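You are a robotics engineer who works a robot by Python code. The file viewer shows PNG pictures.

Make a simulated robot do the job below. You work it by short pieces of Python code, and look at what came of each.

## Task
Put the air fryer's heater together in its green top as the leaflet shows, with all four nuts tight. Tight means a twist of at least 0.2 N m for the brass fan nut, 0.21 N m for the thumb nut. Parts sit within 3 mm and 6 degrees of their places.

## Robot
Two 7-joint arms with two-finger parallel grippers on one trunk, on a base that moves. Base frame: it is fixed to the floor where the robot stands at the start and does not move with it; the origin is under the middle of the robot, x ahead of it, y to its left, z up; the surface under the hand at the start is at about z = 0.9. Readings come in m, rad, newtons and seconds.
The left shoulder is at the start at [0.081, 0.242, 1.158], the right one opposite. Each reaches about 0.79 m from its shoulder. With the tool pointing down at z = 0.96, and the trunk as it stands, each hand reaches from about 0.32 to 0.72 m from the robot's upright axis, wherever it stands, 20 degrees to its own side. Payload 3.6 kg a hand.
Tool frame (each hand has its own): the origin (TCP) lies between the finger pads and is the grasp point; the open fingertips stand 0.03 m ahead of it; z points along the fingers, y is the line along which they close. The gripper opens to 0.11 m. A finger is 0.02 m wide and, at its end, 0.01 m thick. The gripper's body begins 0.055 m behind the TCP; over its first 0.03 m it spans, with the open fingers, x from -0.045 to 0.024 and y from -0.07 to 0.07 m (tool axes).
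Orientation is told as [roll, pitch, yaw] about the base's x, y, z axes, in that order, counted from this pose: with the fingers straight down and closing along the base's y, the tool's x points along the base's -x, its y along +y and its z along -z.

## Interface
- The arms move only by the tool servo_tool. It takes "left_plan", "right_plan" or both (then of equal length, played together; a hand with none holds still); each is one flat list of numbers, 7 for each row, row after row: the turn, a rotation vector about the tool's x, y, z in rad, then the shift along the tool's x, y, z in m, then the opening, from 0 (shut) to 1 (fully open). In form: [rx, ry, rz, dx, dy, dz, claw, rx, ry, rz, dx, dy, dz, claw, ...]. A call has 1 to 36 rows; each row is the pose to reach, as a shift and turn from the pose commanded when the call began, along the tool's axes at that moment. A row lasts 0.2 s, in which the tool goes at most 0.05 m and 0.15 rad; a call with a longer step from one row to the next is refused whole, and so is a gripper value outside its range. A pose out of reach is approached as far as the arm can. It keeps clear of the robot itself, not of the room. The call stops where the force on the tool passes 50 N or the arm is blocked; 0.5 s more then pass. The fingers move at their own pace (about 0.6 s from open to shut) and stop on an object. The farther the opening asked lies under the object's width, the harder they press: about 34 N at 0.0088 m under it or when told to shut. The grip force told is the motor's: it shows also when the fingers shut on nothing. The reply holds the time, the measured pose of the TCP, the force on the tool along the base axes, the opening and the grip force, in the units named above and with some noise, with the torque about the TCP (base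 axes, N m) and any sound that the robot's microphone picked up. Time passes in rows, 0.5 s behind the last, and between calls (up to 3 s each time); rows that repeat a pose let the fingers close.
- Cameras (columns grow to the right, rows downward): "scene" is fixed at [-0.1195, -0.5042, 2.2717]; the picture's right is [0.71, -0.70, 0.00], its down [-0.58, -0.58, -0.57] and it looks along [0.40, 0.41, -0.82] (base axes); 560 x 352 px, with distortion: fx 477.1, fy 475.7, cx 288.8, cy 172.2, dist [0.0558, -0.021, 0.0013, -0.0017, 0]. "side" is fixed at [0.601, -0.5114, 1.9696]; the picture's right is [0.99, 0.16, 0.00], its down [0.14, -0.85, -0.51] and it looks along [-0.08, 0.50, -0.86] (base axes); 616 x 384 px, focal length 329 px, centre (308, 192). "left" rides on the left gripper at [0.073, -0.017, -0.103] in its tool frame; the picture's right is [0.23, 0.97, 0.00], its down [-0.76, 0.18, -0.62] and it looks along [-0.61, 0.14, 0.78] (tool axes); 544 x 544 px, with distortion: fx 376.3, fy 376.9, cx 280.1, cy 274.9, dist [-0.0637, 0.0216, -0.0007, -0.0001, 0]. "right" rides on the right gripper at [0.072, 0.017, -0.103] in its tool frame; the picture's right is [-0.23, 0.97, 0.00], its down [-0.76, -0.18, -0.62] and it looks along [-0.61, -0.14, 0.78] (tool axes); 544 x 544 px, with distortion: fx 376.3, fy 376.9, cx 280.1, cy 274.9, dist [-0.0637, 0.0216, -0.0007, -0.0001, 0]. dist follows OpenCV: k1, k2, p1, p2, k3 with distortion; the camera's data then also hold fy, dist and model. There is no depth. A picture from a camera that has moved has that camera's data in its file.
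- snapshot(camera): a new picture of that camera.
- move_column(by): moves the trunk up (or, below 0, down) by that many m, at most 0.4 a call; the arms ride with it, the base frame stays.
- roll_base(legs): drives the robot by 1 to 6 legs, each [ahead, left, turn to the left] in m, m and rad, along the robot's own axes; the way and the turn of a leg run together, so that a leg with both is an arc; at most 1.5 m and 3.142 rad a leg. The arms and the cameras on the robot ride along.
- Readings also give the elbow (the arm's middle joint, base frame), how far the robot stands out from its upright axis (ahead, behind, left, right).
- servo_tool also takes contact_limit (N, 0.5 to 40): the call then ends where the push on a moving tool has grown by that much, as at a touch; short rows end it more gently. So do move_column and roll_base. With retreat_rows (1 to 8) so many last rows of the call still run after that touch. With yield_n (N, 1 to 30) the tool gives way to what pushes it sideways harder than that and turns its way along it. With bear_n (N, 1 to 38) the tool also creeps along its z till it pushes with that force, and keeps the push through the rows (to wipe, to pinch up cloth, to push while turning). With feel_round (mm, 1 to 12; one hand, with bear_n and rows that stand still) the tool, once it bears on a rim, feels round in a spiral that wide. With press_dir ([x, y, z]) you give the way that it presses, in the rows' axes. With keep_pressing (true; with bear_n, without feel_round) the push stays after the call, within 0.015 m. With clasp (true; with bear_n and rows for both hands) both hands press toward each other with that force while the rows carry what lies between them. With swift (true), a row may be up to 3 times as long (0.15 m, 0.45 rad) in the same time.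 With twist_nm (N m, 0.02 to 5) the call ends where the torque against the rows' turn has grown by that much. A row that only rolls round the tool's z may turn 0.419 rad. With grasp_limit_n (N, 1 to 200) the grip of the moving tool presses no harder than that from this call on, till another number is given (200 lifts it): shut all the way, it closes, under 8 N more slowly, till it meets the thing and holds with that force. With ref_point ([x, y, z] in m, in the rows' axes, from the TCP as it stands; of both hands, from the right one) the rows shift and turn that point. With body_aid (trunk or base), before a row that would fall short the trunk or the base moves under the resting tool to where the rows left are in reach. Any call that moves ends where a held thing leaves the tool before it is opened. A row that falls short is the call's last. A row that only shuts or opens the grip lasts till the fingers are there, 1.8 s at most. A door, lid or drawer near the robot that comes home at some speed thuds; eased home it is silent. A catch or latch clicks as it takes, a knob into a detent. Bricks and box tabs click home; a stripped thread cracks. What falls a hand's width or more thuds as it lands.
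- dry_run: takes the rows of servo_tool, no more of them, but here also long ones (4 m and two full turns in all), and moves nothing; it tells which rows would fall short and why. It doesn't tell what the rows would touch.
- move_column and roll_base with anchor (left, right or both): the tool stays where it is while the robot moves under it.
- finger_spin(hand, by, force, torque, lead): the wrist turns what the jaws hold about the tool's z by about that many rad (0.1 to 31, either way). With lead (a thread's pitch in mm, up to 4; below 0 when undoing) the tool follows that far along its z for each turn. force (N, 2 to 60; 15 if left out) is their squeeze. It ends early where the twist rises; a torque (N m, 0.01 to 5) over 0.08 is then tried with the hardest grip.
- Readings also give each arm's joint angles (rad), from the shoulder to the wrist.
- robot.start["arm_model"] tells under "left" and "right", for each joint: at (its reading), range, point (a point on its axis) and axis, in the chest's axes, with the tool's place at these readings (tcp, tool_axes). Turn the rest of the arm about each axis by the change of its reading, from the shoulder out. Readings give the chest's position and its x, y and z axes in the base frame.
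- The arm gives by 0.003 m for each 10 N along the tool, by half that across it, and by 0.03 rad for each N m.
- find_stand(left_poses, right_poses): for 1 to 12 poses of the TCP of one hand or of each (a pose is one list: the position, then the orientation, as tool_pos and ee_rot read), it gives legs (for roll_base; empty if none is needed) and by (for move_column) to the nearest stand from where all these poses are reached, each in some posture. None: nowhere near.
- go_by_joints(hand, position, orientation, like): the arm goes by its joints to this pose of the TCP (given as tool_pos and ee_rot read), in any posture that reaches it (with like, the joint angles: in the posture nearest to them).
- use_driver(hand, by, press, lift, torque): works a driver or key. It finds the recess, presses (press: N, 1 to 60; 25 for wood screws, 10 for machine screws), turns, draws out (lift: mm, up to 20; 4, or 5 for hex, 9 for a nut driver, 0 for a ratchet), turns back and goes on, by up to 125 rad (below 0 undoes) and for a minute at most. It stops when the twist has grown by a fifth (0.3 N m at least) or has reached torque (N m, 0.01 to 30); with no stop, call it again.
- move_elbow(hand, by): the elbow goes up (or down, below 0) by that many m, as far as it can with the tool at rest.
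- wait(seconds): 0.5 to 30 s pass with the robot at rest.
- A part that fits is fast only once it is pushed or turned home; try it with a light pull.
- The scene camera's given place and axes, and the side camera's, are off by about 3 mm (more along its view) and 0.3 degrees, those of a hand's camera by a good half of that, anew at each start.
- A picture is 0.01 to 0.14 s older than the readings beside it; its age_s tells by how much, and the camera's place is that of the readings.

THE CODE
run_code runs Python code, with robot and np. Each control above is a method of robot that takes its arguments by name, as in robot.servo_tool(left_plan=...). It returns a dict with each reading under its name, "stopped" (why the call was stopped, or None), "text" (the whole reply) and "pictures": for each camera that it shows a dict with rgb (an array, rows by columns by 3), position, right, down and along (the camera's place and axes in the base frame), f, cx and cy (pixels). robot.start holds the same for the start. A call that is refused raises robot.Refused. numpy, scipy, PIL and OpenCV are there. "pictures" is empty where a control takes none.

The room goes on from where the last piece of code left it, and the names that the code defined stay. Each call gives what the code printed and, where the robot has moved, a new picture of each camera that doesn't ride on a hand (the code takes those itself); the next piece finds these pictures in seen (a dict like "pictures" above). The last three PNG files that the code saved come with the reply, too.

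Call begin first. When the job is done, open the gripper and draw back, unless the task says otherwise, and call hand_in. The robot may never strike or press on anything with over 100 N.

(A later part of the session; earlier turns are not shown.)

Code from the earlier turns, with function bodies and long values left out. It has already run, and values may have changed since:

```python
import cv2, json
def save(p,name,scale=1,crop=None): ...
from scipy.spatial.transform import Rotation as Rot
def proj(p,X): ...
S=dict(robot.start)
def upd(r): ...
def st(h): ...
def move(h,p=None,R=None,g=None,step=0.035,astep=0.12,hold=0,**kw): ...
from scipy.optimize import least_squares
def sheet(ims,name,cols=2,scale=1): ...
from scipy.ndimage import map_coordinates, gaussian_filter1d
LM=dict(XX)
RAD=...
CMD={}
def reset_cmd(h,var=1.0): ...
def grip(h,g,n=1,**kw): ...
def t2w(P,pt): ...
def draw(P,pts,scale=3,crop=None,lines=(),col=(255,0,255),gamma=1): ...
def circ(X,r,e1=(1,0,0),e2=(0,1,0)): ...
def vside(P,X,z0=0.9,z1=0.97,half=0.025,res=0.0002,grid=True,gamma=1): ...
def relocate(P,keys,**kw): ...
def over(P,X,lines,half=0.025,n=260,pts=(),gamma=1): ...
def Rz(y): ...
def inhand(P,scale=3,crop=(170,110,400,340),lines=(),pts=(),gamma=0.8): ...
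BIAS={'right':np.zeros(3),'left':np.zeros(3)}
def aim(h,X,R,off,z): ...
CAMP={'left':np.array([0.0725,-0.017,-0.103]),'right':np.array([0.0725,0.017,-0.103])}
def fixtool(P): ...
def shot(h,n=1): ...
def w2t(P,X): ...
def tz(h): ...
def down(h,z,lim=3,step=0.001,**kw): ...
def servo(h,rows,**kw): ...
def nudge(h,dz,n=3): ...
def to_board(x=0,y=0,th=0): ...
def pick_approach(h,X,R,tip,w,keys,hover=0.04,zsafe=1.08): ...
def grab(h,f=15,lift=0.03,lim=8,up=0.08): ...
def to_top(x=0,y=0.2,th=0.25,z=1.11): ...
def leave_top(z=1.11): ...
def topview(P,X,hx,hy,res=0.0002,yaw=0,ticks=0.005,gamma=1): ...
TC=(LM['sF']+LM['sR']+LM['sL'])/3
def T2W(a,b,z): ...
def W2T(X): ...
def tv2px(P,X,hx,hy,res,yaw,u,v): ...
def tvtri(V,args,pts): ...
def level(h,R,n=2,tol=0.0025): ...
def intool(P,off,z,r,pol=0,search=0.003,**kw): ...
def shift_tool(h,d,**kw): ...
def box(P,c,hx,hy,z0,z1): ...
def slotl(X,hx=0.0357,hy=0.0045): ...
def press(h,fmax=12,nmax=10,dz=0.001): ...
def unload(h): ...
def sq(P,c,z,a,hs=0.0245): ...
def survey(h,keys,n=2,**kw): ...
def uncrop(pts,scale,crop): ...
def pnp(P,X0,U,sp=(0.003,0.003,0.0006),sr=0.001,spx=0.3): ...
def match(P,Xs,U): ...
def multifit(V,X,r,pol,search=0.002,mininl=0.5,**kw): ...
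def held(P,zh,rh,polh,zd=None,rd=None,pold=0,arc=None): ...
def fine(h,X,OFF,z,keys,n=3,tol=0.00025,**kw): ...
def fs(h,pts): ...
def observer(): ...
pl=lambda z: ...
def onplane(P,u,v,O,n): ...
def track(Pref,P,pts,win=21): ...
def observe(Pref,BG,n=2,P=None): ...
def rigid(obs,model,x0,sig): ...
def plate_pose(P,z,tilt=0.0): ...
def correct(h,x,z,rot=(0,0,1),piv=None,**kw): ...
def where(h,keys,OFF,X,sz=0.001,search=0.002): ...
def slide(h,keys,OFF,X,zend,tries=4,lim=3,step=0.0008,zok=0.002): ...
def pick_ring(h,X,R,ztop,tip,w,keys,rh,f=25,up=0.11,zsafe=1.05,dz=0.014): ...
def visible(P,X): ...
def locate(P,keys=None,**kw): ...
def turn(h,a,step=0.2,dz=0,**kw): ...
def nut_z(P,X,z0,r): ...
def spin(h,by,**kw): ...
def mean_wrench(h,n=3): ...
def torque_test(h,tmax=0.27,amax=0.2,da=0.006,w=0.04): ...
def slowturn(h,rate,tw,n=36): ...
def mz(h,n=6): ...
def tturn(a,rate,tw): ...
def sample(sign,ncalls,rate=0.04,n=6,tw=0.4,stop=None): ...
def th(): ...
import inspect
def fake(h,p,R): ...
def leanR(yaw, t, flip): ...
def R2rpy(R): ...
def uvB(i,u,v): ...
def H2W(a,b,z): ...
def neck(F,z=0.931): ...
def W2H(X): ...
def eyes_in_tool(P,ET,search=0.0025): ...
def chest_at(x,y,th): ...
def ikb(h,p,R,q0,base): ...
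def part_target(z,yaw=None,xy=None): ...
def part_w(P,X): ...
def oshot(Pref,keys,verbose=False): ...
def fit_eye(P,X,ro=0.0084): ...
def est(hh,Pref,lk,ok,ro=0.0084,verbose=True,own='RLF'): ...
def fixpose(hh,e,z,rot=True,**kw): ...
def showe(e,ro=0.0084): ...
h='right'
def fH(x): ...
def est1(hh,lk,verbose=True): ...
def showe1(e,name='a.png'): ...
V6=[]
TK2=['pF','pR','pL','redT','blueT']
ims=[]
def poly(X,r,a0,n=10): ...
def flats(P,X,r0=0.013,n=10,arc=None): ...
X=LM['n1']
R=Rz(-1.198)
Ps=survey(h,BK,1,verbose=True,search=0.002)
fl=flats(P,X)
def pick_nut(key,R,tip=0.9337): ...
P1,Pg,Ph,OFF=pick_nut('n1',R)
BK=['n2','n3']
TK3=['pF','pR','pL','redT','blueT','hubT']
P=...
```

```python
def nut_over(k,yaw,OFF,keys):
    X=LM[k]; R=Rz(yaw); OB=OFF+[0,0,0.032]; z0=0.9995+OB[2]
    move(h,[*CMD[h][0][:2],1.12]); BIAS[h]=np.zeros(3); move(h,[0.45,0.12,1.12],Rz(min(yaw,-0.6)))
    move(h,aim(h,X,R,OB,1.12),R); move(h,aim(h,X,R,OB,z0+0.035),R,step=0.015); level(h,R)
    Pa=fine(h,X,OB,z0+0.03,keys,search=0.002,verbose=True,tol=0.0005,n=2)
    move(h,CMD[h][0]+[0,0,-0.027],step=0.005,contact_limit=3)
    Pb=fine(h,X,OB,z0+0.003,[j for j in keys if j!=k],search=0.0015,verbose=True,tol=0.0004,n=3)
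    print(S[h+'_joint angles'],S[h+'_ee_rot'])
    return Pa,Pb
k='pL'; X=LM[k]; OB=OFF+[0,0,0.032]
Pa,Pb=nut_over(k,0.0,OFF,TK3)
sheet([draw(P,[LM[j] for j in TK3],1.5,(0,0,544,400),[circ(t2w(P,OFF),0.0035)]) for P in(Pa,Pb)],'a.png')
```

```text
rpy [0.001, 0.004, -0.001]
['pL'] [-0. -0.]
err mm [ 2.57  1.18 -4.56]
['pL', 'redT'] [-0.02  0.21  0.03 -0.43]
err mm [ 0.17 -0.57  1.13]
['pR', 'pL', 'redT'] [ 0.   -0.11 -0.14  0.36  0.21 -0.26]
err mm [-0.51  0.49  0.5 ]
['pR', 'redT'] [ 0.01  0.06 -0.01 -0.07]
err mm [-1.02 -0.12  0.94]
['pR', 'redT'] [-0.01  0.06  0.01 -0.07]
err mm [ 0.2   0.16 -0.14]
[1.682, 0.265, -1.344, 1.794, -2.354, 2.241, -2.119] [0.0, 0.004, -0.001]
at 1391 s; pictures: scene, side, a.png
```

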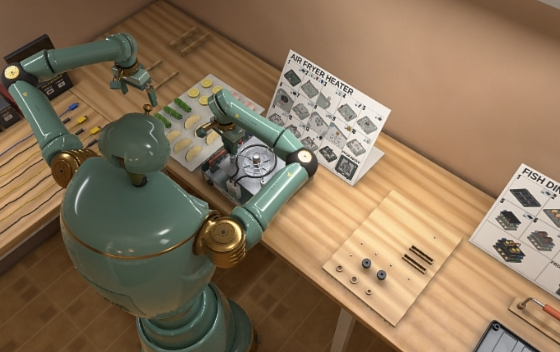

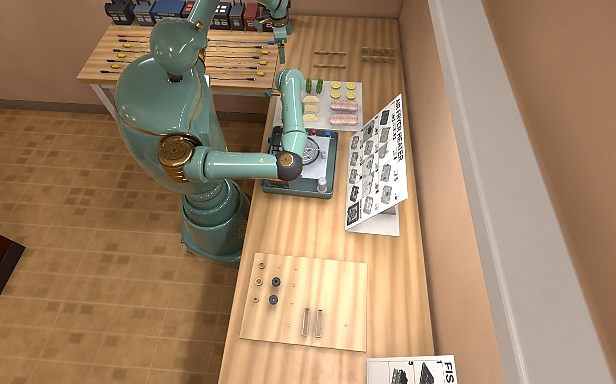

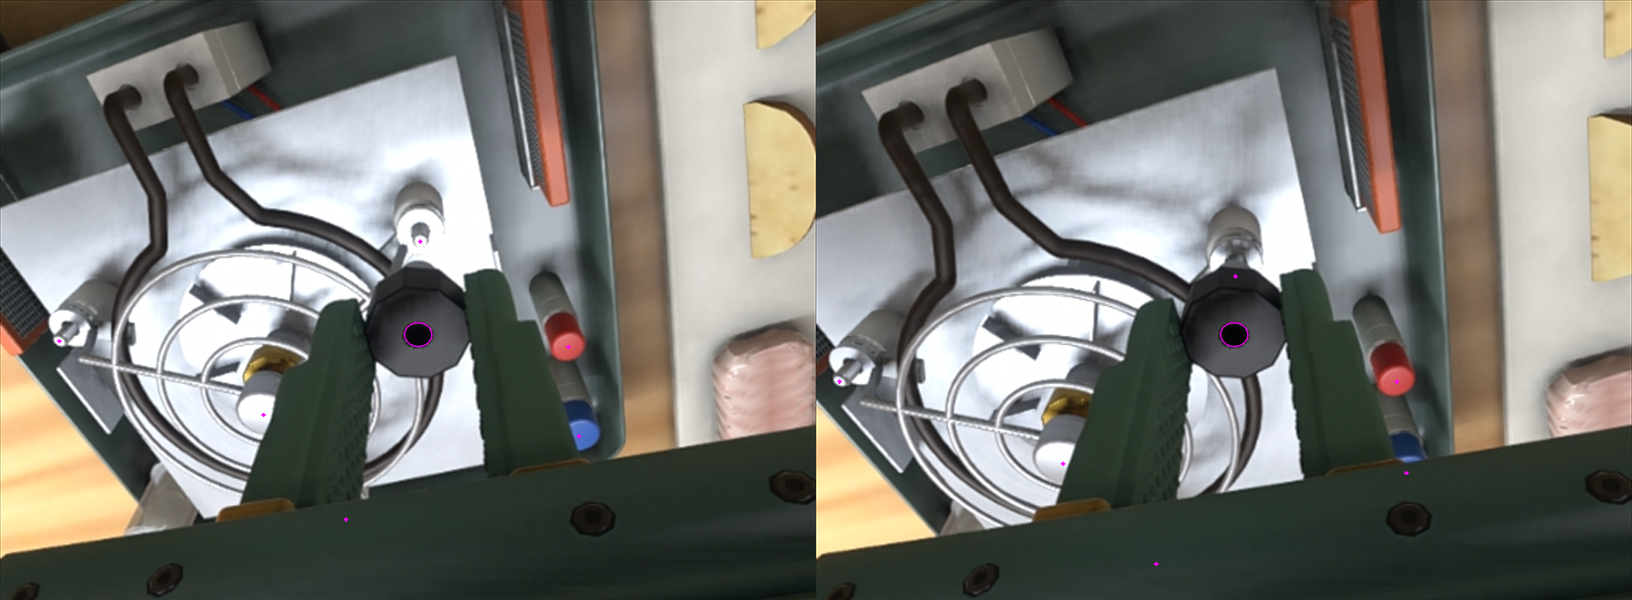

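```python
ks=['pR','redT']
CMD[h][2]=0; r=move(h,CMD[h][0]+[0,0,-0.013],step=0.0007,contact_limit=2.5); st(h)
P=where(h,ks,OB,X); print('nut bottom z',t2w(P,OB)[2]); c=intool(P,(0,0),OFF[2],0.0035,1,0.002); print(c['t']*1000)
save(inhand(P,lines=[circ(t2w(P,OFF),0.0035)],gamma=0.7),'a.png')
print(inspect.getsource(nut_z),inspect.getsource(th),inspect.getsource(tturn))
```

```text
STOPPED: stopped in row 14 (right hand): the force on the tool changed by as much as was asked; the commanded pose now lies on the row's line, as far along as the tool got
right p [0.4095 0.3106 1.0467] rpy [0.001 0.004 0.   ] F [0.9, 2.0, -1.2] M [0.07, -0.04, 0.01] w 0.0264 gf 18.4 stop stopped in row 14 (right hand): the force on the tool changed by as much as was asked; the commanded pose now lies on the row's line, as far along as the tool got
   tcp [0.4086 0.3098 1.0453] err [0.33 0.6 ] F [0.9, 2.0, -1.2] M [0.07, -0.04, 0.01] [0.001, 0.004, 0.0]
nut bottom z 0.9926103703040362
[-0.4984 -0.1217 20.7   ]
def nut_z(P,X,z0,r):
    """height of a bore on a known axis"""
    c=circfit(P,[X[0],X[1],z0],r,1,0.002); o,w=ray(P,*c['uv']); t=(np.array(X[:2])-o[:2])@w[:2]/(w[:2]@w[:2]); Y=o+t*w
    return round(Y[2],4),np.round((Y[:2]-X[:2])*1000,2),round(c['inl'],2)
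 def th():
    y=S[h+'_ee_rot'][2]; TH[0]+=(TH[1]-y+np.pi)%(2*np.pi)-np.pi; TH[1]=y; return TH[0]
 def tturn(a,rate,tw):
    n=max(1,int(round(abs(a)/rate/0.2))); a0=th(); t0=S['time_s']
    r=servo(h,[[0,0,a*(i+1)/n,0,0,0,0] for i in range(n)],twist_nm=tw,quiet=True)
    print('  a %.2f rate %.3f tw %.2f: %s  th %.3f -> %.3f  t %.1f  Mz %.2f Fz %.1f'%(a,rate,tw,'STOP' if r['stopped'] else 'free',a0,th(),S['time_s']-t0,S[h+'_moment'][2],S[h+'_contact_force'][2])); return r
at 1394 s; pictures: scene, side, a.png
```

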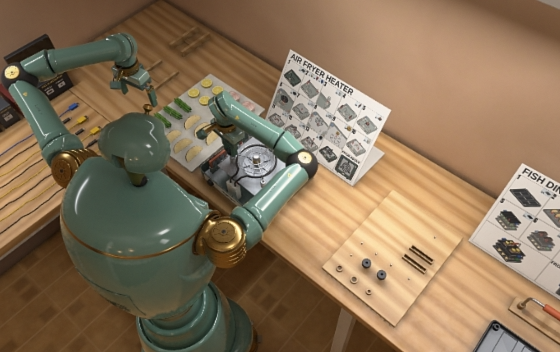

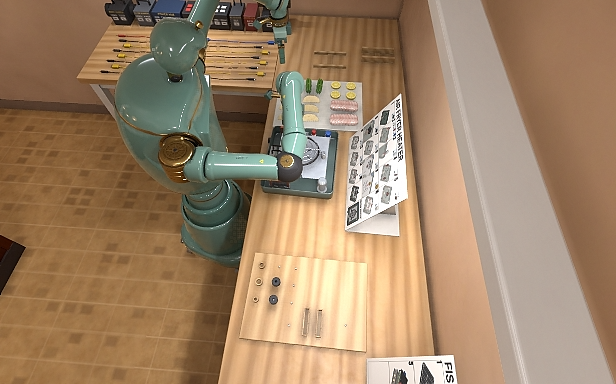

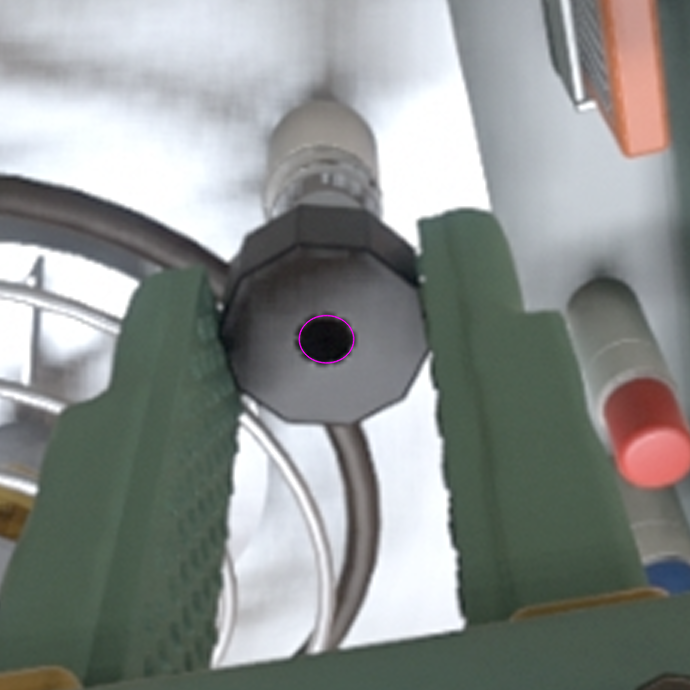

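```python
upd(robot.wait(seconds=1)); st(h)
for j in range(4):
    nudge(h,-0.0005,4); CMD[h][2]=0
    if S[h+'_contact_force'][2]>2: break
P=where(h,ks,OB,X); print('nut bottom z',t2w(P,OB)[2])
```

```text
right p [0.4095 0.3106 1.0467] rpy [0.001 0.004 0.   ] F [0.4, 2.0, -2.3] M [0.08, -0.04, 0.0] w 0.0264 gf 18.4 stop None
nudge -0.0005 z 1.0453 F [0.9, 1.7, 1.5] M [0.06, 0.0, 0.02] w 0.0264
nudge -0.0005 z 1.0453 F [1.4, 1.2, 1.6] M [0.05, -0.03, 0.05] w 0.0264
nudge -0.0005 z 1.0453 F [1.0, 0.3, 4.1] M [0.03, -0.06, 0.0] w 0.0264
   tcp [0.4081 0.3097 1.0457] err [-0.08  0.46] F [1.0, 0.3, 4.1] M [0.03, -0.06, 0.0] [0.001, 0.002, -0.001]
nut bottom z 0.99302112953042
at 1399 s; pictures: scene, side
```

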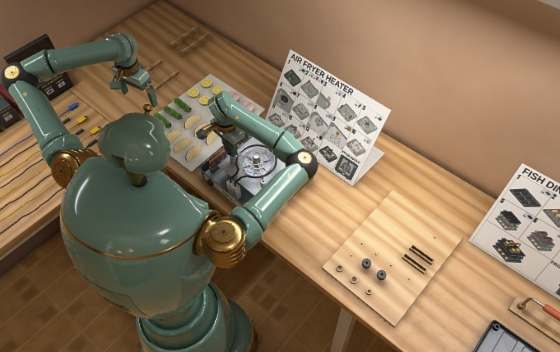

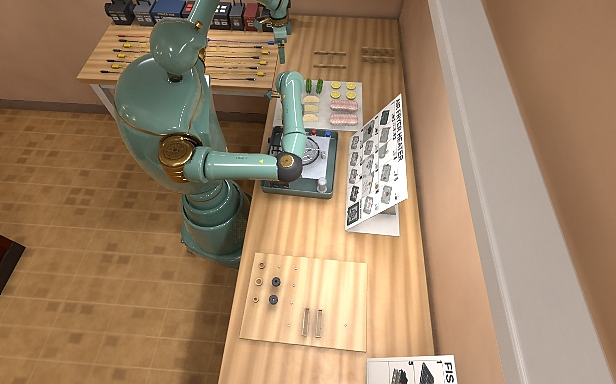

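```python
for j in range(3):
    r=turn(h,np.pi/2,bear_n=3,twist_nm=0.12,ref_point=[float(OFF[0]),float(OFF[1]),0.0]); st(h)
    if r['stopped']: break
print(S[h+'_joint angles'])
unload(h)
z0=tz(h)
for j in range(4):
    nudge(h,0.0005,3); CMD[h][2]=0
    if S[h+'_contact_force'][2]<-3: break
unload(h)
```

```text
right p [0.4097 0.311  1.0464] rpy [-0.001 -0.003 -1.576] F [0.6, 1.2, 2.0] M [0.06, 0.02, 0.02] w 0.0264 gf 18.4 stop None
right p [0.4099 0.3107 1.0462] rpy [-0.001  0.001  3.136] F [1.4, 1.7, 6.3] M [-0.03, 0.01, -0.02] w 0.0264 gf 18.6 stop None
right p [0.4103 0.3092 1.0461] rpy [-0.003 -0.002  1.57 ] F [1.1, 3.0, 3.9] M [0.04, 0.04, 0.0] w 0.0264 gf 18.7 stop None
[1.457, 0.199, -1.121, 1.803, -2.88, 2.679, 2.243]
unloaded [0.8, 1.8, -1.9] 1.0466
nudge 0.0005 z 1.0466 F [1.1, 0.9, -0.9] M [0.05, -0.02, 0.01] w 0.0264
nudge 0.0005 z 1.0466 F [0.6, 1.8, -4.5] M [0.03, -0.02, -0.05] w 0.0264
unloaded [0.5, 1.8, -1.0] 1.0466
at 1412 s; pictures: scene, side
```

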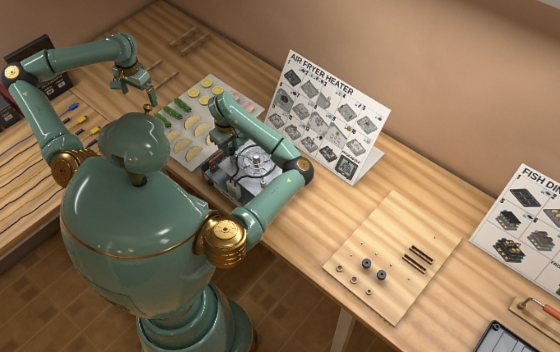

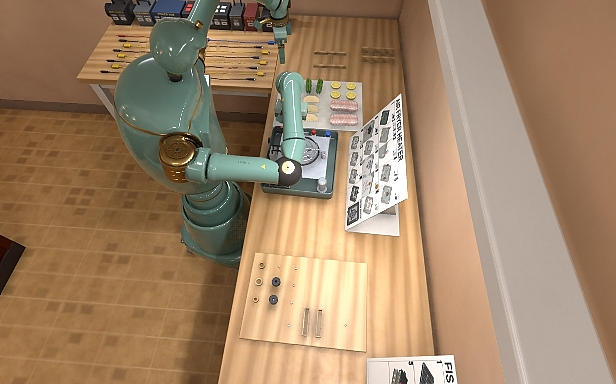

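```python
grip(h,0.036/0.11,2); reset_cmd(h)
r=turn(h,-7*np.pi/5,step=0.3); st(h); print(S[h+'_joint angles'],S['right_elbow'])
r=upd(robot.move_elbow(hand=h,by=0.04)); reset_cmd(h); print(r['stopped'],S[h+'_joint angles'],S['right_elbow'])
level(h,Rz(S[h+'_ee_rot'][2]))
P=relocate(shot(h,2),['pR','redT','blueT','hubT'],search=0.002,sp=np.array([0.003,0.003,0.001]),verbose=True); print(P['tool'][0]); nz=nut_z(P,X,1.0245,0.0035); print(nz)
fl=flats(P,[X[0],X[1],nz[0]]); print(fl,(S[h+'_ee_rot'][2]+np.pi/2-fl[0]+np.pi/10)%(np.pi/5)-np.pi/10)
save(inhand(P,lines=[poly([X[0],X[1],nz[0]],fl[1],fl[0])],gamma=0.7),'a.png')
```

```text
right p [0.4106 0.3092 1.0445] rpy [-0.002  0.    -0.314] F [1.0, 0.3, -0.5] M [-0.03, -0.03, 0.02] w 0.0363 gf 0.0 stop None
[1.979, 0.283, -1.716, 1.801, -1.871, 1.742, -1.581] [0.4412, 0.0232, 1.2638]
None [1.979, 0.279, -1.716, 1.799, -1.871, 1.744, -1.58] [0.4436, 0.0222, 1.2644]
rpy [0.002, -0.008, -0.316]
['redT', 'blueT'] [ 0.34 -0.14 -0.5   0.16]
[0.4063 0.3091 1.0477]
(1.0236, array([-0.49, -0.8 ]), 0.83)
(0.022046907846091427, 0.013603209737038187, 0.6530612244897959) -0.02388764248711217
at 1418 s; pictures: scene, side, a.png
```

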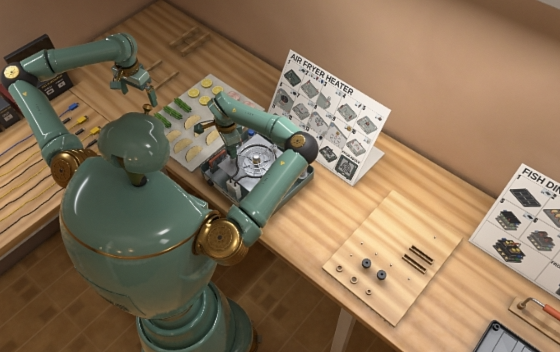

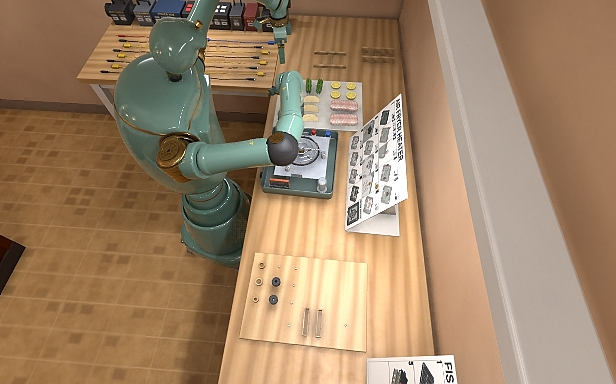

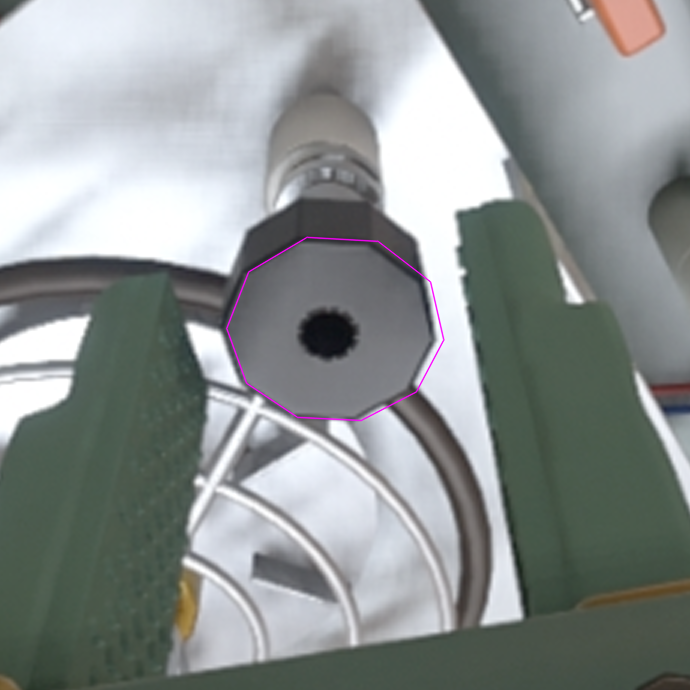

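```python
def knob(P,d):
    c=intool(P,(0,0),d,0.0035,1,0.0025); fl=flats(P,c['X'],0.0133); d2=(d+0.103)*0.01337/fl[1]-0.103
    ye=(R2rpy(P['tool'][1])[2]+np.pi/2-fl[0]+np.pi/10)%(np.pi/5)-np.pi/10
    return c['t'],d2,fl,ye
for Q in(P1,Ph): t,d2,fl,ye=knob(Q,0.0207); print('ref',np.round(t*1000,2),round(d2*1000,2),fl,ye)
def centre_knob(ztop,dwant=0.0207,n=3,zb=-0.001):
    for j in range(n+1):
        upd(robot.wait(seconds=0.5)); P=shot(h,2); zr=np.mean([P['read'][0][2],P['camtool'][2]])+zb; d=zr-ztop
        t,d2,fl,ye=knob(P,d); dm=0.5*(d+d2) if fl[2]>0.7 else d
        t,_,fl,ye=knob(P,dm); print('knob',np.round(t*1000,2),'d read',round(d*1000,2),'d size',round(d2*1000,2),round(fl[2],2),'yaw err',round(ye,3),S[h+'_ee_rot'])
        if (np.linalg.norm(t[:2])<0.0005 and abs(dm-dwant)<0.0008 and abs(ye)<0.04) or j==n: break
        Rn=Rot.from_euler('z',-ye).as_matrix()@CMD[h][1] if abs(ye)>0.03 else None
        move(h,CMD[h][0]+CMD[h][1]@np.r_[t[:2]*0.8,(dm-dwant)*0.8],Rn,hold=1); CMD[h][2]=0
    return P
P=centre_knob(0.9930+0.032-0.00075)
```

```text
ref [ 0.27 -0.37 20.7 ] 21.7 (0.3743280404721077, 0.013262987507679378, 1.0) -0.002008703536263534
ref [-0.53  0.07 20.7 ] 20.58 (0.3796190991568293, 0.013382988699843563, 0.8163265306122449) -0.005637762962196591
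knob [-0.57  0.3  22.05] d read 22.05 d size 22.04 0.62 yaw err -0.032 [0.002, -0.008, -0.316]
knob [-0.15  0.17 20.84] d read 20.84 d size 21.08 0.68 yaw err 0.01 [0.001, -0.008, -0.282]
at 1419 s; pictures: scene, side
```

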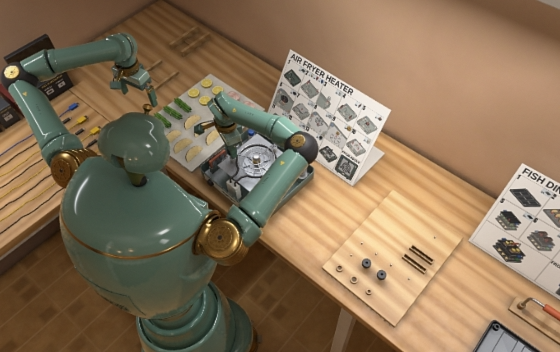

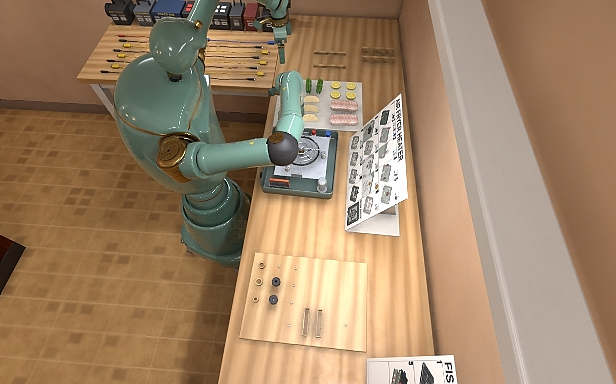

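```python
r=spin(h,25,force=15,lead=1.0,torque=0.3); print(r['text'][-600:]); print(S[h+'_joint angles'])
P=shot(h,2); zr=np.mean([P['read'][0][2],P['camtool'][2]])-0.001; print(zr,knob(P,zr-1.0215))
save(draw(P,[],2,(0,0,544,400),gamma=0.8),'a.png')
```

```text
spin: None ['left_mean force: [-0.02, -0.17, 0.05]', 'right_mean force: [0.13, 0.13, 0.14]', 'fingers rolled: 20.42', 'strokes: 7']
right p [0.4096 0.3097 1.0434] rpy [-0.02   0.007  1.273] F [0.2, -0.1, -0.1] M [0.01, 0.0, 0.02] w 0.042 gf 0.0 stop None
right_ee_rot: [-0.02, 0.007, 1.273]
right_contact_force: [0.2, -0.1, -0.1]
right_mean force: [0.13, 0.13, 0.14]
right_moment: [0.01, 0.0, 0.02]
right_grip_width: 0.042
right_grip_force: 0.0
right_joint angles: [1.777, 0.278, -1.499, 1.805, -2.187, 2.039, 3.016]
right_elbow: [0.4496, 0.0251, 1.2074]
trunk travel left (down, up): [-0.305, 0.458]
robot x, y, heading: [-0.0005, 0.1996, 0.303]
stands out: [0.481, 0.309, 0.584, 0.351]
chest position: [0.0501, 0.2173, 1.1918]
chest axes: [[0.9463, 0.2896, -0.1438], [-0.2926, 0.9562, -0.0001], [0.1374, 0.0422, 0.9896]]
fingers rolled: 20.42
strokes: 7
[1.777, 0.278, -1.499, 1.805, -2.187, 2.039, 3.016]
1.0420859584479043 (array([-0.0009, -0.0003,  0.0206]), 0.020623792526316506, (0.37904855078081695, 0.013365908217843548, 0.6938775510204082), -0.0489053276591398)
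at 1480 s; pictures: scene, side, a.png
```

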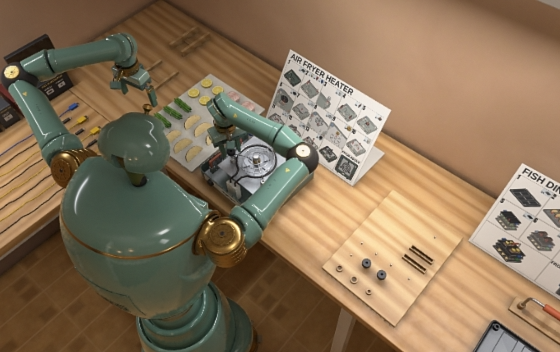

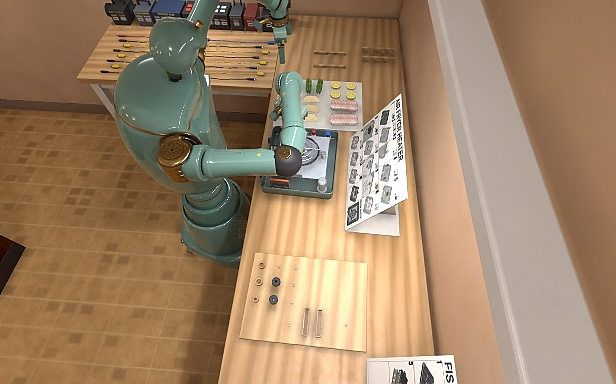

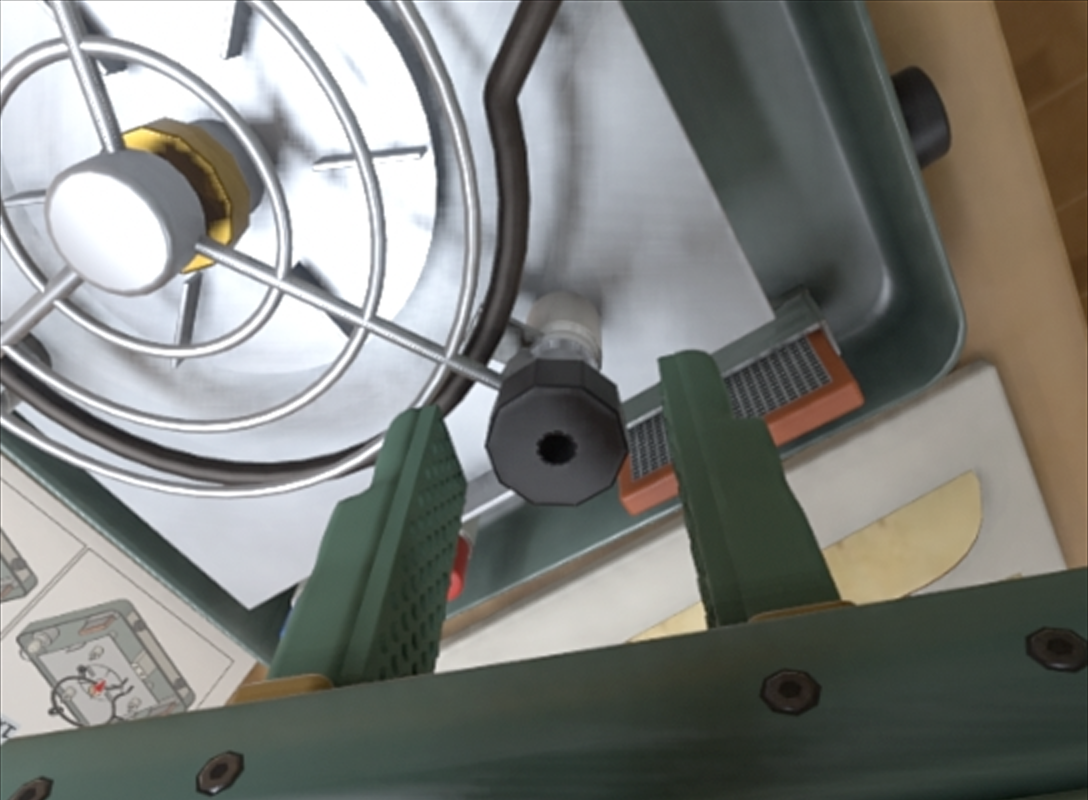

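```python
r=turn(h,-8*np.pi/5,step=0.3); reset_cmd(h); level(h,Rz(S[h+'_ee_rot'][2])); print(S[h+'_joint angles'])
P=centre_knob(1.0215,dwant=0.0207)
grip(h,0,1,grasp_limit_n=12); grip(h,0,3,grasp_limit_n=200); st(h); reset_cmd(h)
TH=[0.0,S[h+'_ee_rot'][2]]
o1=sample(1,8,rate=0.25,n=6,tw=0.25,stop=lambda m: abs(m[-1])>0.2); st(h)
```

```text
rpy [0.0, -0.005, 0.014]
[2.094, 0.253, -1.852, 1.81, -1.716, 1.573, -1.861]
knob [-1.55  0.21 20.92] d read 20.82 d size 21.03 0.78 yaw err -0.068 [0.0, -0.005, 0.014]
knob [ 0.34 -0.09 20.62] d read 20.24 d size 21.01 0.81 yaw err 0.014 [0.001, -0.004, 0.082]
right p [0.4102 0.3106 1.0427] rpy [ 0.002 -0.001  0.089] F [0.6, 2.5, 2.1] M [-0.23, -0.14, -0.03] w 0.0265 gf 33.7 stop None
[(0.297, 0.08, 1.6, ''), (0.596, 0.12, 1.6, ''), (0.892, 0.13, 1.5, ''), (1.193, 0.17, 1.5, ''), (1.494, 0.18, 1.4, ''), (1.796, 0.2, 1.5, ''), (2.094, 0.18, 1.7, ''), (2.312, -0.06, 2.2, 'S')]
right p [0.411  0.3095 1.0427] rpy [-0.002  0.001 -2.223] F [-2.3, -1.5, 1.6] M [-0.07, -0.05, -0.06] w 0.0263 gf 33.7 stop stopped in row 5 (right hand): the torque grew by the amount asked; the commanded pose is now the measured one
at 1502 s; pictures: scene, side
```

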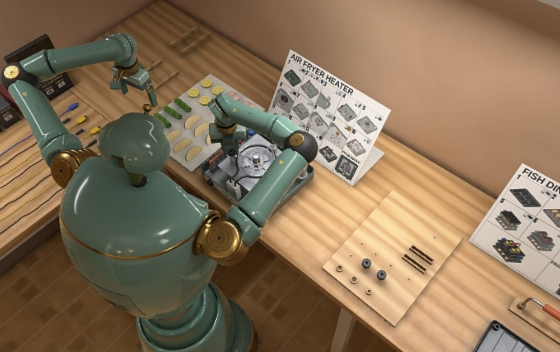

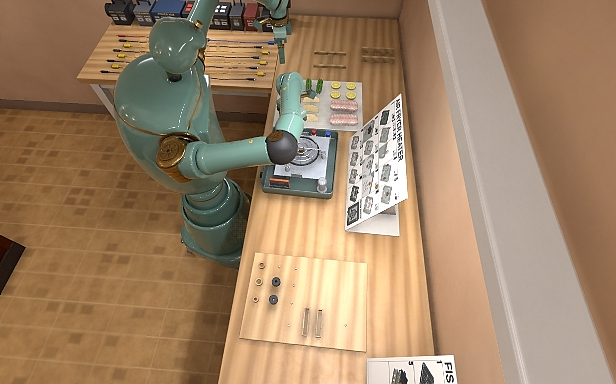

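```python
o2=sample(1,10,rate=0.04,n=6,tw=0.45); st(h); print(np.mean([o[1] for o in o2[-6:]]))
```

```text
[(2.334, 0.07, 2.2, 'S')]
right p [0.4111 0.3096 1.0427] rpy [-0.004  0.    -2.245] F [-2.2, -1.7, 2.1] M [-0.07, 0.0, 0.07] w 0.0263 gf 33.8 stop stopped in row 6 (right hand): the torque grew by the amount asked; the commanded pose is now the measured one
0.07
at 1504 s; pictures: scene, side
```

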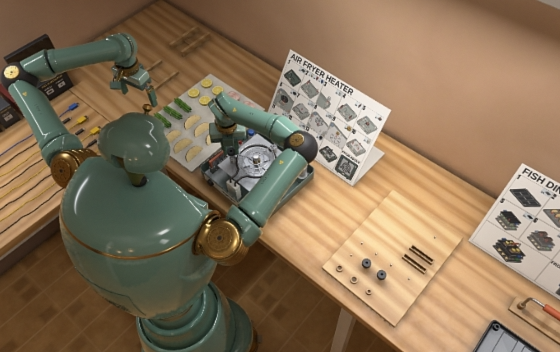

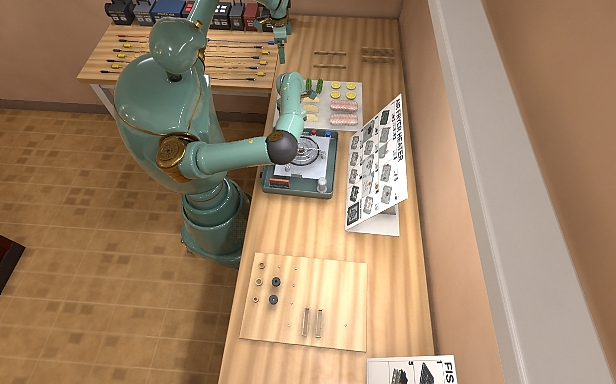

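```python
grip(h,0.036/0.11,2); reset_cmd(h); P=shot(h,2); print(knob(P,0.0205))
move(h,CMD[h][0]+[0,0,0.0015]); r=turn(h,-3*np.pi/5,step=0.3); reset_cmd(h); level(h,Rz(S[h+'_ee_rot'][2]))
P2=centre_knob(1.0213,dwant=0.0222)
grip(h,0,1,grasp_limit_n=12); grip(h,0,3,grasp_limit_n=200); upd(robot.wait(seconds=1)); st(h); reset_cmd(h)
TH=[0.0,S[h+'_ee_rot'][2]]
o2=sample(1,4,rate=0.04,n=6,tw=0.3); st(h)
sheet([inhand(Q,gamma=0.7) for Q in(P,P2)],'a.png')
```

```text
(array([-0.0014, -0.0005,  0.0205]), 0.021046948650713312, (0.15537158697188289, 0.013311048904954303, 0.6836734693877551), -0.20190160408927016)
rpy [-0.002, -0.004, -0.363]
knob [-0.48 -0.62 22.36] d read 22.36 d size 22.95 0.59 yaw err -0.208 [-0.002, -0.004, -0.363]
knob [ 0.07  0.4  22.22] d read 21.83 d size 22.61 0.73 yaw err 0.005 [-0.004, -0.002, -0.152]
right p [0.4095 0.3112 1.0445] rpy [-0.003  0.003 -0.153] F [-2.3, -1.8, 1.6] M [0.04, -0.03, -0.01] w 0.0267 gf 33.8 stop None
[(0.042, 0.21, 2.6, ''), (0.081, 0.29, 1.4, ''), (0.129, 0.4, 1.4, ''), (0.181, 0.35, 1.5, '')]
right p [0.4097 0.3111 1.0443] rpy [-0.001  0.    -0.334] F [0.5, 4.1, 1.7] M [0.05, 0.0, 0.35] w 0.0264 gf 32.5 stop None
at 1521 s; pictures: scene, side, a.png
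```

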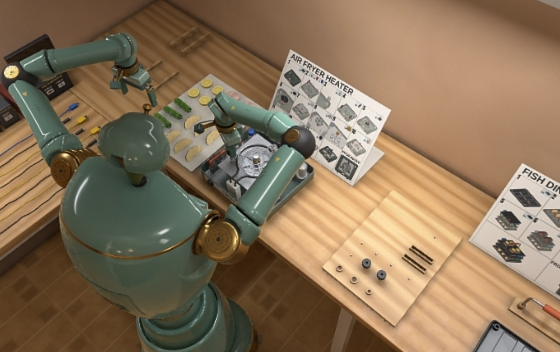

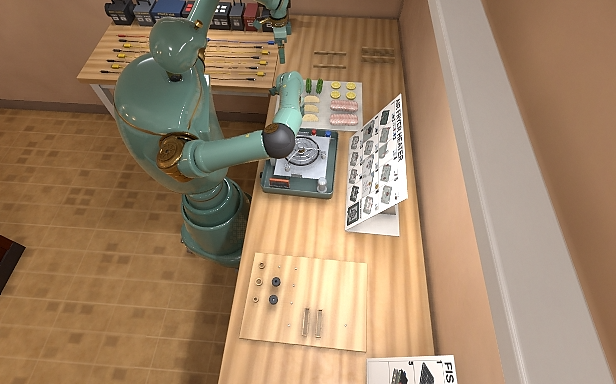

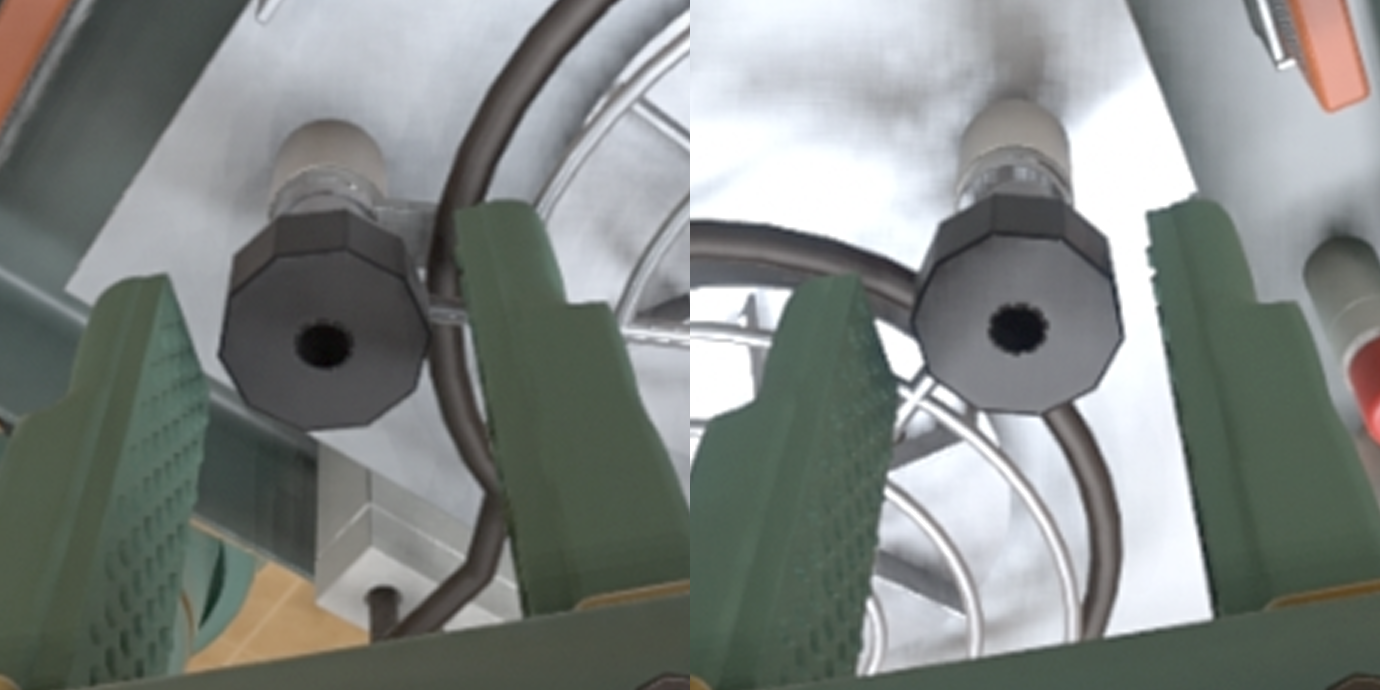

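```python
grip(h,0.04/0.11,2); reset_cmd(h); move(h,CMD[h][0]+[0,0,0.02],step=0.005,contact_limit=4); move(h,[*CMD[h][0][:2],1.11])
Pn=relocate(shot(h,2),['pF','pR','redT','blueT','hubT'],search=0.002,sp=np.array([0.003,0.003,0.0008]),verbose=True); print(nut_z(Pn,LM['pL'],1.0213,0.0035))
X=LM['n2']; R=Rz(-1.198)
move(h,[0.46,0.1,1.12],Rz(-1.2)); move(h,[0.46,-0.1,1.11],R); move(h,[X[0],X[1],1.03],R); BIAS[h]=np.zeros(3); print(S[h+'_joint angles'])
Ps=survey(h,BK,1,verbose=True,search=0.003); fl=flats(Ps[0],X); print(fl)
yaw=fl[0]-np.pi/2; yaw+=np.round((-1.3-yaw)/(np.pi/5))*np.pi/5; R=Rz(yaw); print(yaw)
P1,Pg,Ph,OFF=pick_nut('n2',R); print(knob(Ph,0.0207)); BK=['n3']
sheet([inhand(Q,lines=[circ(t2w(Q,OFF),0.0035)],gamma=0.6) for Q in(P1,Pg,Ph)],'a.png',cols=3,scale=0.7)
save(draw(Pn,[],1.5,(0,0,544,400)),'b.png')
```

```text
['redT', 'blueT'] [ 0.29 -0.14 -0.36  0.16]
(1.0192, array([-0.16, -0.24]), 0.97)
[2.424, 1.861, -2.0, 1.895, -2.578, 2.391, -2.487]
['n2', 'n3'] [ 0.02  0.03 -0.03 -0.05]
true-cmd [[1.63, 0.12, 0.19]]
(0.3790483140854282, 0.013286305538540622, 0.9897959183673469)
-1.1917480127094684
rpy [0.004, 0.008, -1.19]
true-cmd [[1.19, 0.33, 0.53]]
down [-0.2  -1.04 20.7 ] 0.875 z read 0.963
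down [-0.07  0.74 20.7 ] 0.8055555555555556 z read 0.9633
down [ 0.25  0.14 20.7 ] 0.8472222222222222 z read 0.9638
right p [ 0.4582 -0.2451  0.9631] rpy [ 0.002  0.008 -1.19 ] F [0.3, -0.2, 1.6] M [-0.02, 0.01, -0.01] w 0.0271 gf 19.4 stop None
right p [ 0.4577 -0.2453  0.9835] rpy [ 0.002  0.008 -1.19 ] F [0.5, -0.4, 0.1] M [-0.01, 0.0, 0.01] w 0.0271 gf 18.8 stop None
held [ 0.48  0.1  20.7 ] 0.8888888888888888 at y=0 [ 0.07  0.   21.41]
(array([0.0005, 0.0001, 0.0207]), 0.020539954392180385, (0.36934269568969785, 0.013387320791375359, 0.8247422680412371), 0.011325568234970051)
at 1539 s; pictures: scene, side, a.png, b.png
```

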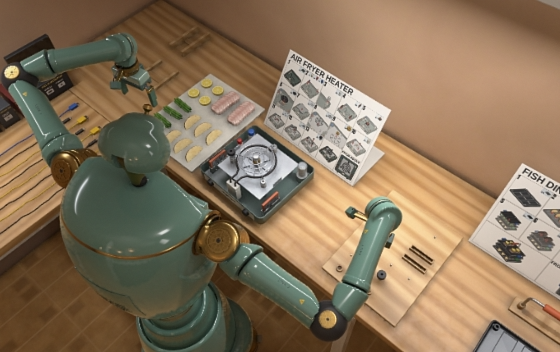

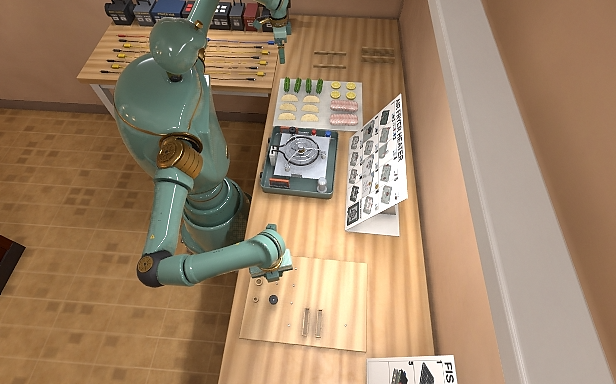

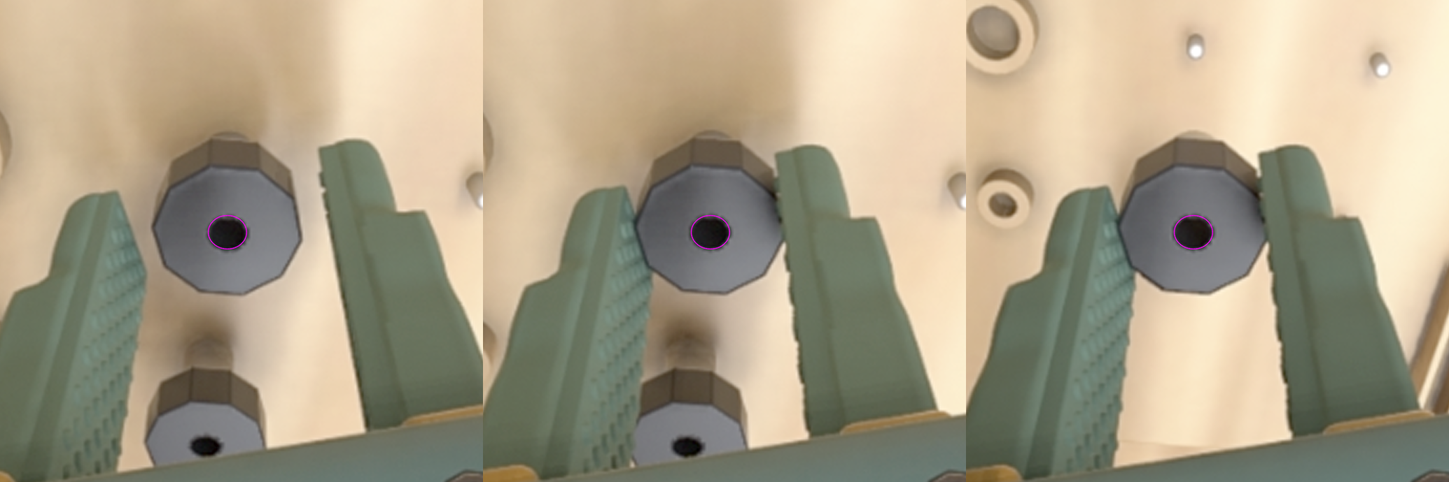

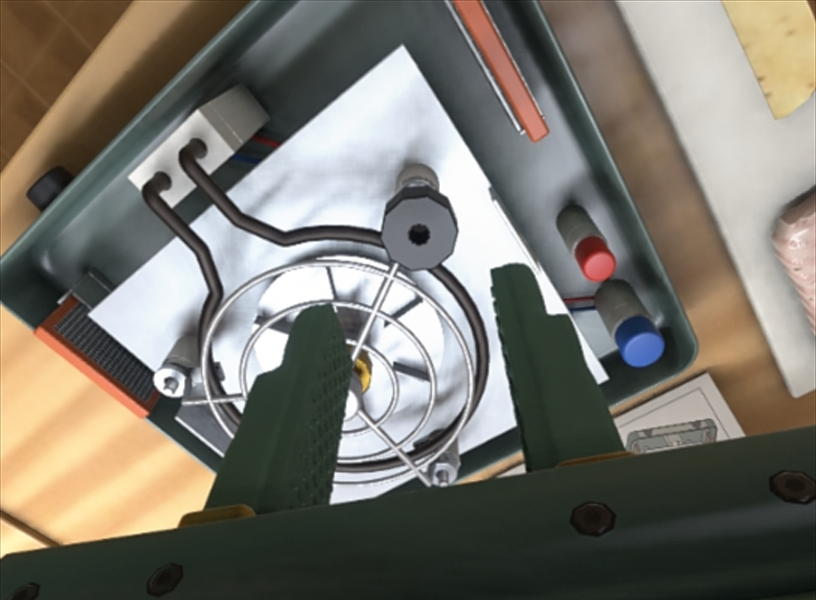

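```python
LM['nL']=np.r_[LM['pL'][:2],1.0213]; RAD['nL']=(0.0035,1)
TK3=['pF','pR','hubT','nL']; k='pF'; X=LM[k]; OB=OFF+[0,0,0.032]
Pa,Pb=nut_over(k,-0.95,OFF,TK3)
sheet([draw(P,[LM[j] for j in TK3],1.5,(0,0,544,400),[circ(t2w(P,OFF),0.0035)]) for P in(Pa,Pb)],'a.png')
```

```text
rpy [0.004, -0.002, -0.95]
['pF', 'pR', 'hubT'] [-0.09 -0.18 -0.73 -0.32  1.06  0.62]
err mm [ 1.32  1.44 -3.52]
['pF', 'pR', 'hubT'] [-0.08 -0.18 -1.1  -0.25  0.81  0.46]
err mm [-0.01  0.73  1.43]
['pF', 'pR', 'hubT'] [-0.04 -0.21 -1.33 -0.15  0.43  0.39]
err mm [ 0.18 -0.15  0.55]
['hubT'] [0. 0.]
err mm [-0.48  0.31  0.47]
['hubT'] [ 0. -0.]
err mm [-0.34 -0.78 -0.07]
['hubT'] [-0.  0.]
err mm [ 0.51  0.5  -0.09]
['hubT'] [ 0. -0.]
err mm [-0.13 -0.09 -0.04]
[1.765, 0.463, -1.471, 1.524, -2.244, 2.094, -1.541] [0.002, -0.002, -0.95]
at 1550 s; pictures: scene, side, a.png
```

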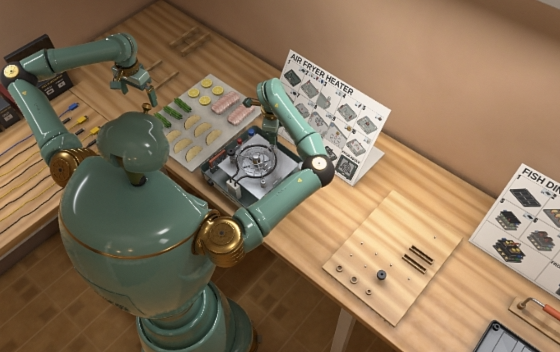

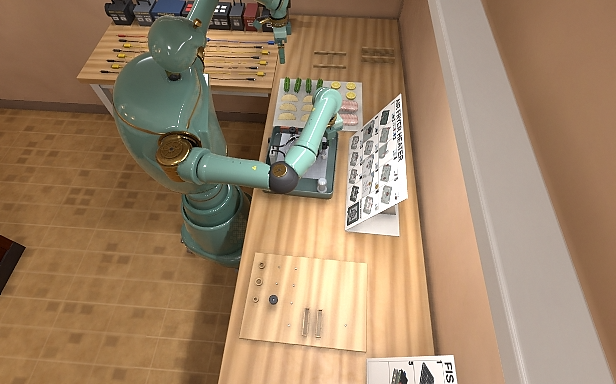

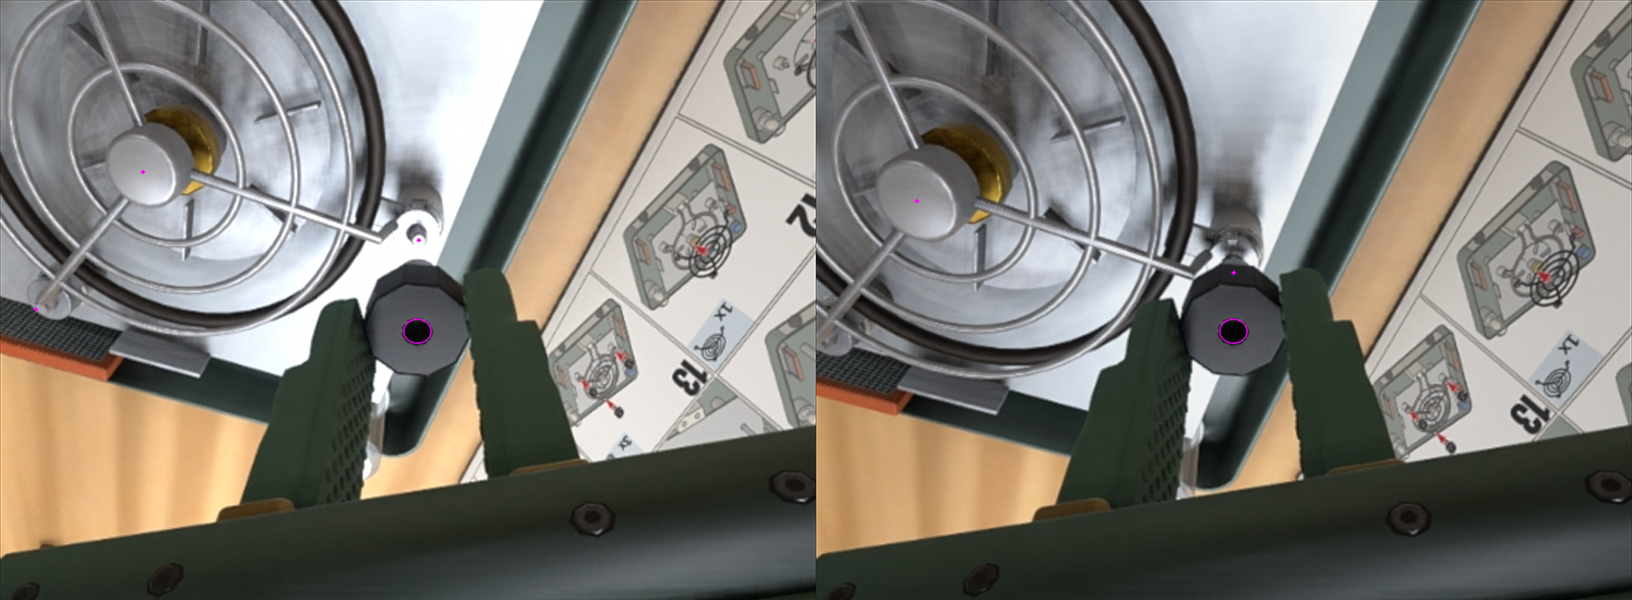

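```python
ks=['hubT']
CMD[h][2]=0; r=move(h,CMD[h][0]+[0,0,-0.012],step=0.0007,contact_limit=2.5); st(h)
P=where(h,ks,OB,X); print('nut bottom z',t2w(P,OB)[2]); c=intool(P,(0,0),OFF[2],0.0035,1,0.002); print(c['t']*1000)
for j in range(4):
    if S[h+'_contact_force'][2]>2: break
    nudge(h,-0.0005,4); CMD[h][2]=0
P=where(h,ks,OB,X); print('nut bottom z',t2w(P,OB)[2],S[h+'_tool_pos'] if h+'_tool_pos' in S else '')
save(inhand(P,lines=[circ(t2w(P,OFF),0.0035)],gamma=0.7),'a.png')
```

```text
STOPPED: stopped in row 18 (right hand): the force on the tool changed by as much as was asked; the commanded pose now lies on the row's line, as far along as the tool got
right p [0.5401 0.2424 1.048 ] rpy [ 0.002 -0.004 -0.95 ] F [0.7, -2.3, -1.3] M [-0.05, -0.02, -0.04] w 0.0264 gf 18.6 stop stopped in row 18 (right hand): the force on the tool changed by as much as was asked; the commanded pose now lies on the row's line, as far along as the tool got
   tcp [0.5408 0.2407 1.0452] err [1.47 0.2 ] F [0.7, -2.3, -1.3] M [-0.05, -0.02, -0.04] [0.002, -0.004, -0.95]
nut bottom z 0.9925390820340306
[ 0.1004 -0.0215 20.7   ]
nudge -0.0005 z 1.0452 F [2.2, -1.9, 1.1] M [-0.07, -0.03, 0.0] w 0.0264
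nudge -0.0005 z 1.0452 F [2.0, -1.3, 1.3] M [-0.08, -0.02, -0.01] w 0.0264
nudge -0.0005 z 1.0452 F [2.9, -1.8, 2.5] M [-0.1, -0.01, -0.01] w 0.0264
   tcp [0.541  0.241  1.0457] err [1.71 0.45] F [2.9, -1.8, 2.5] M [-0.1, -0.01, -0.01] [0.002, -0.004, -0.95]
nut bottom z 0.9930161016695892 [0.54, 0.2424, 1.048]
at 1559 s; pictures: scene, side, a.png
```

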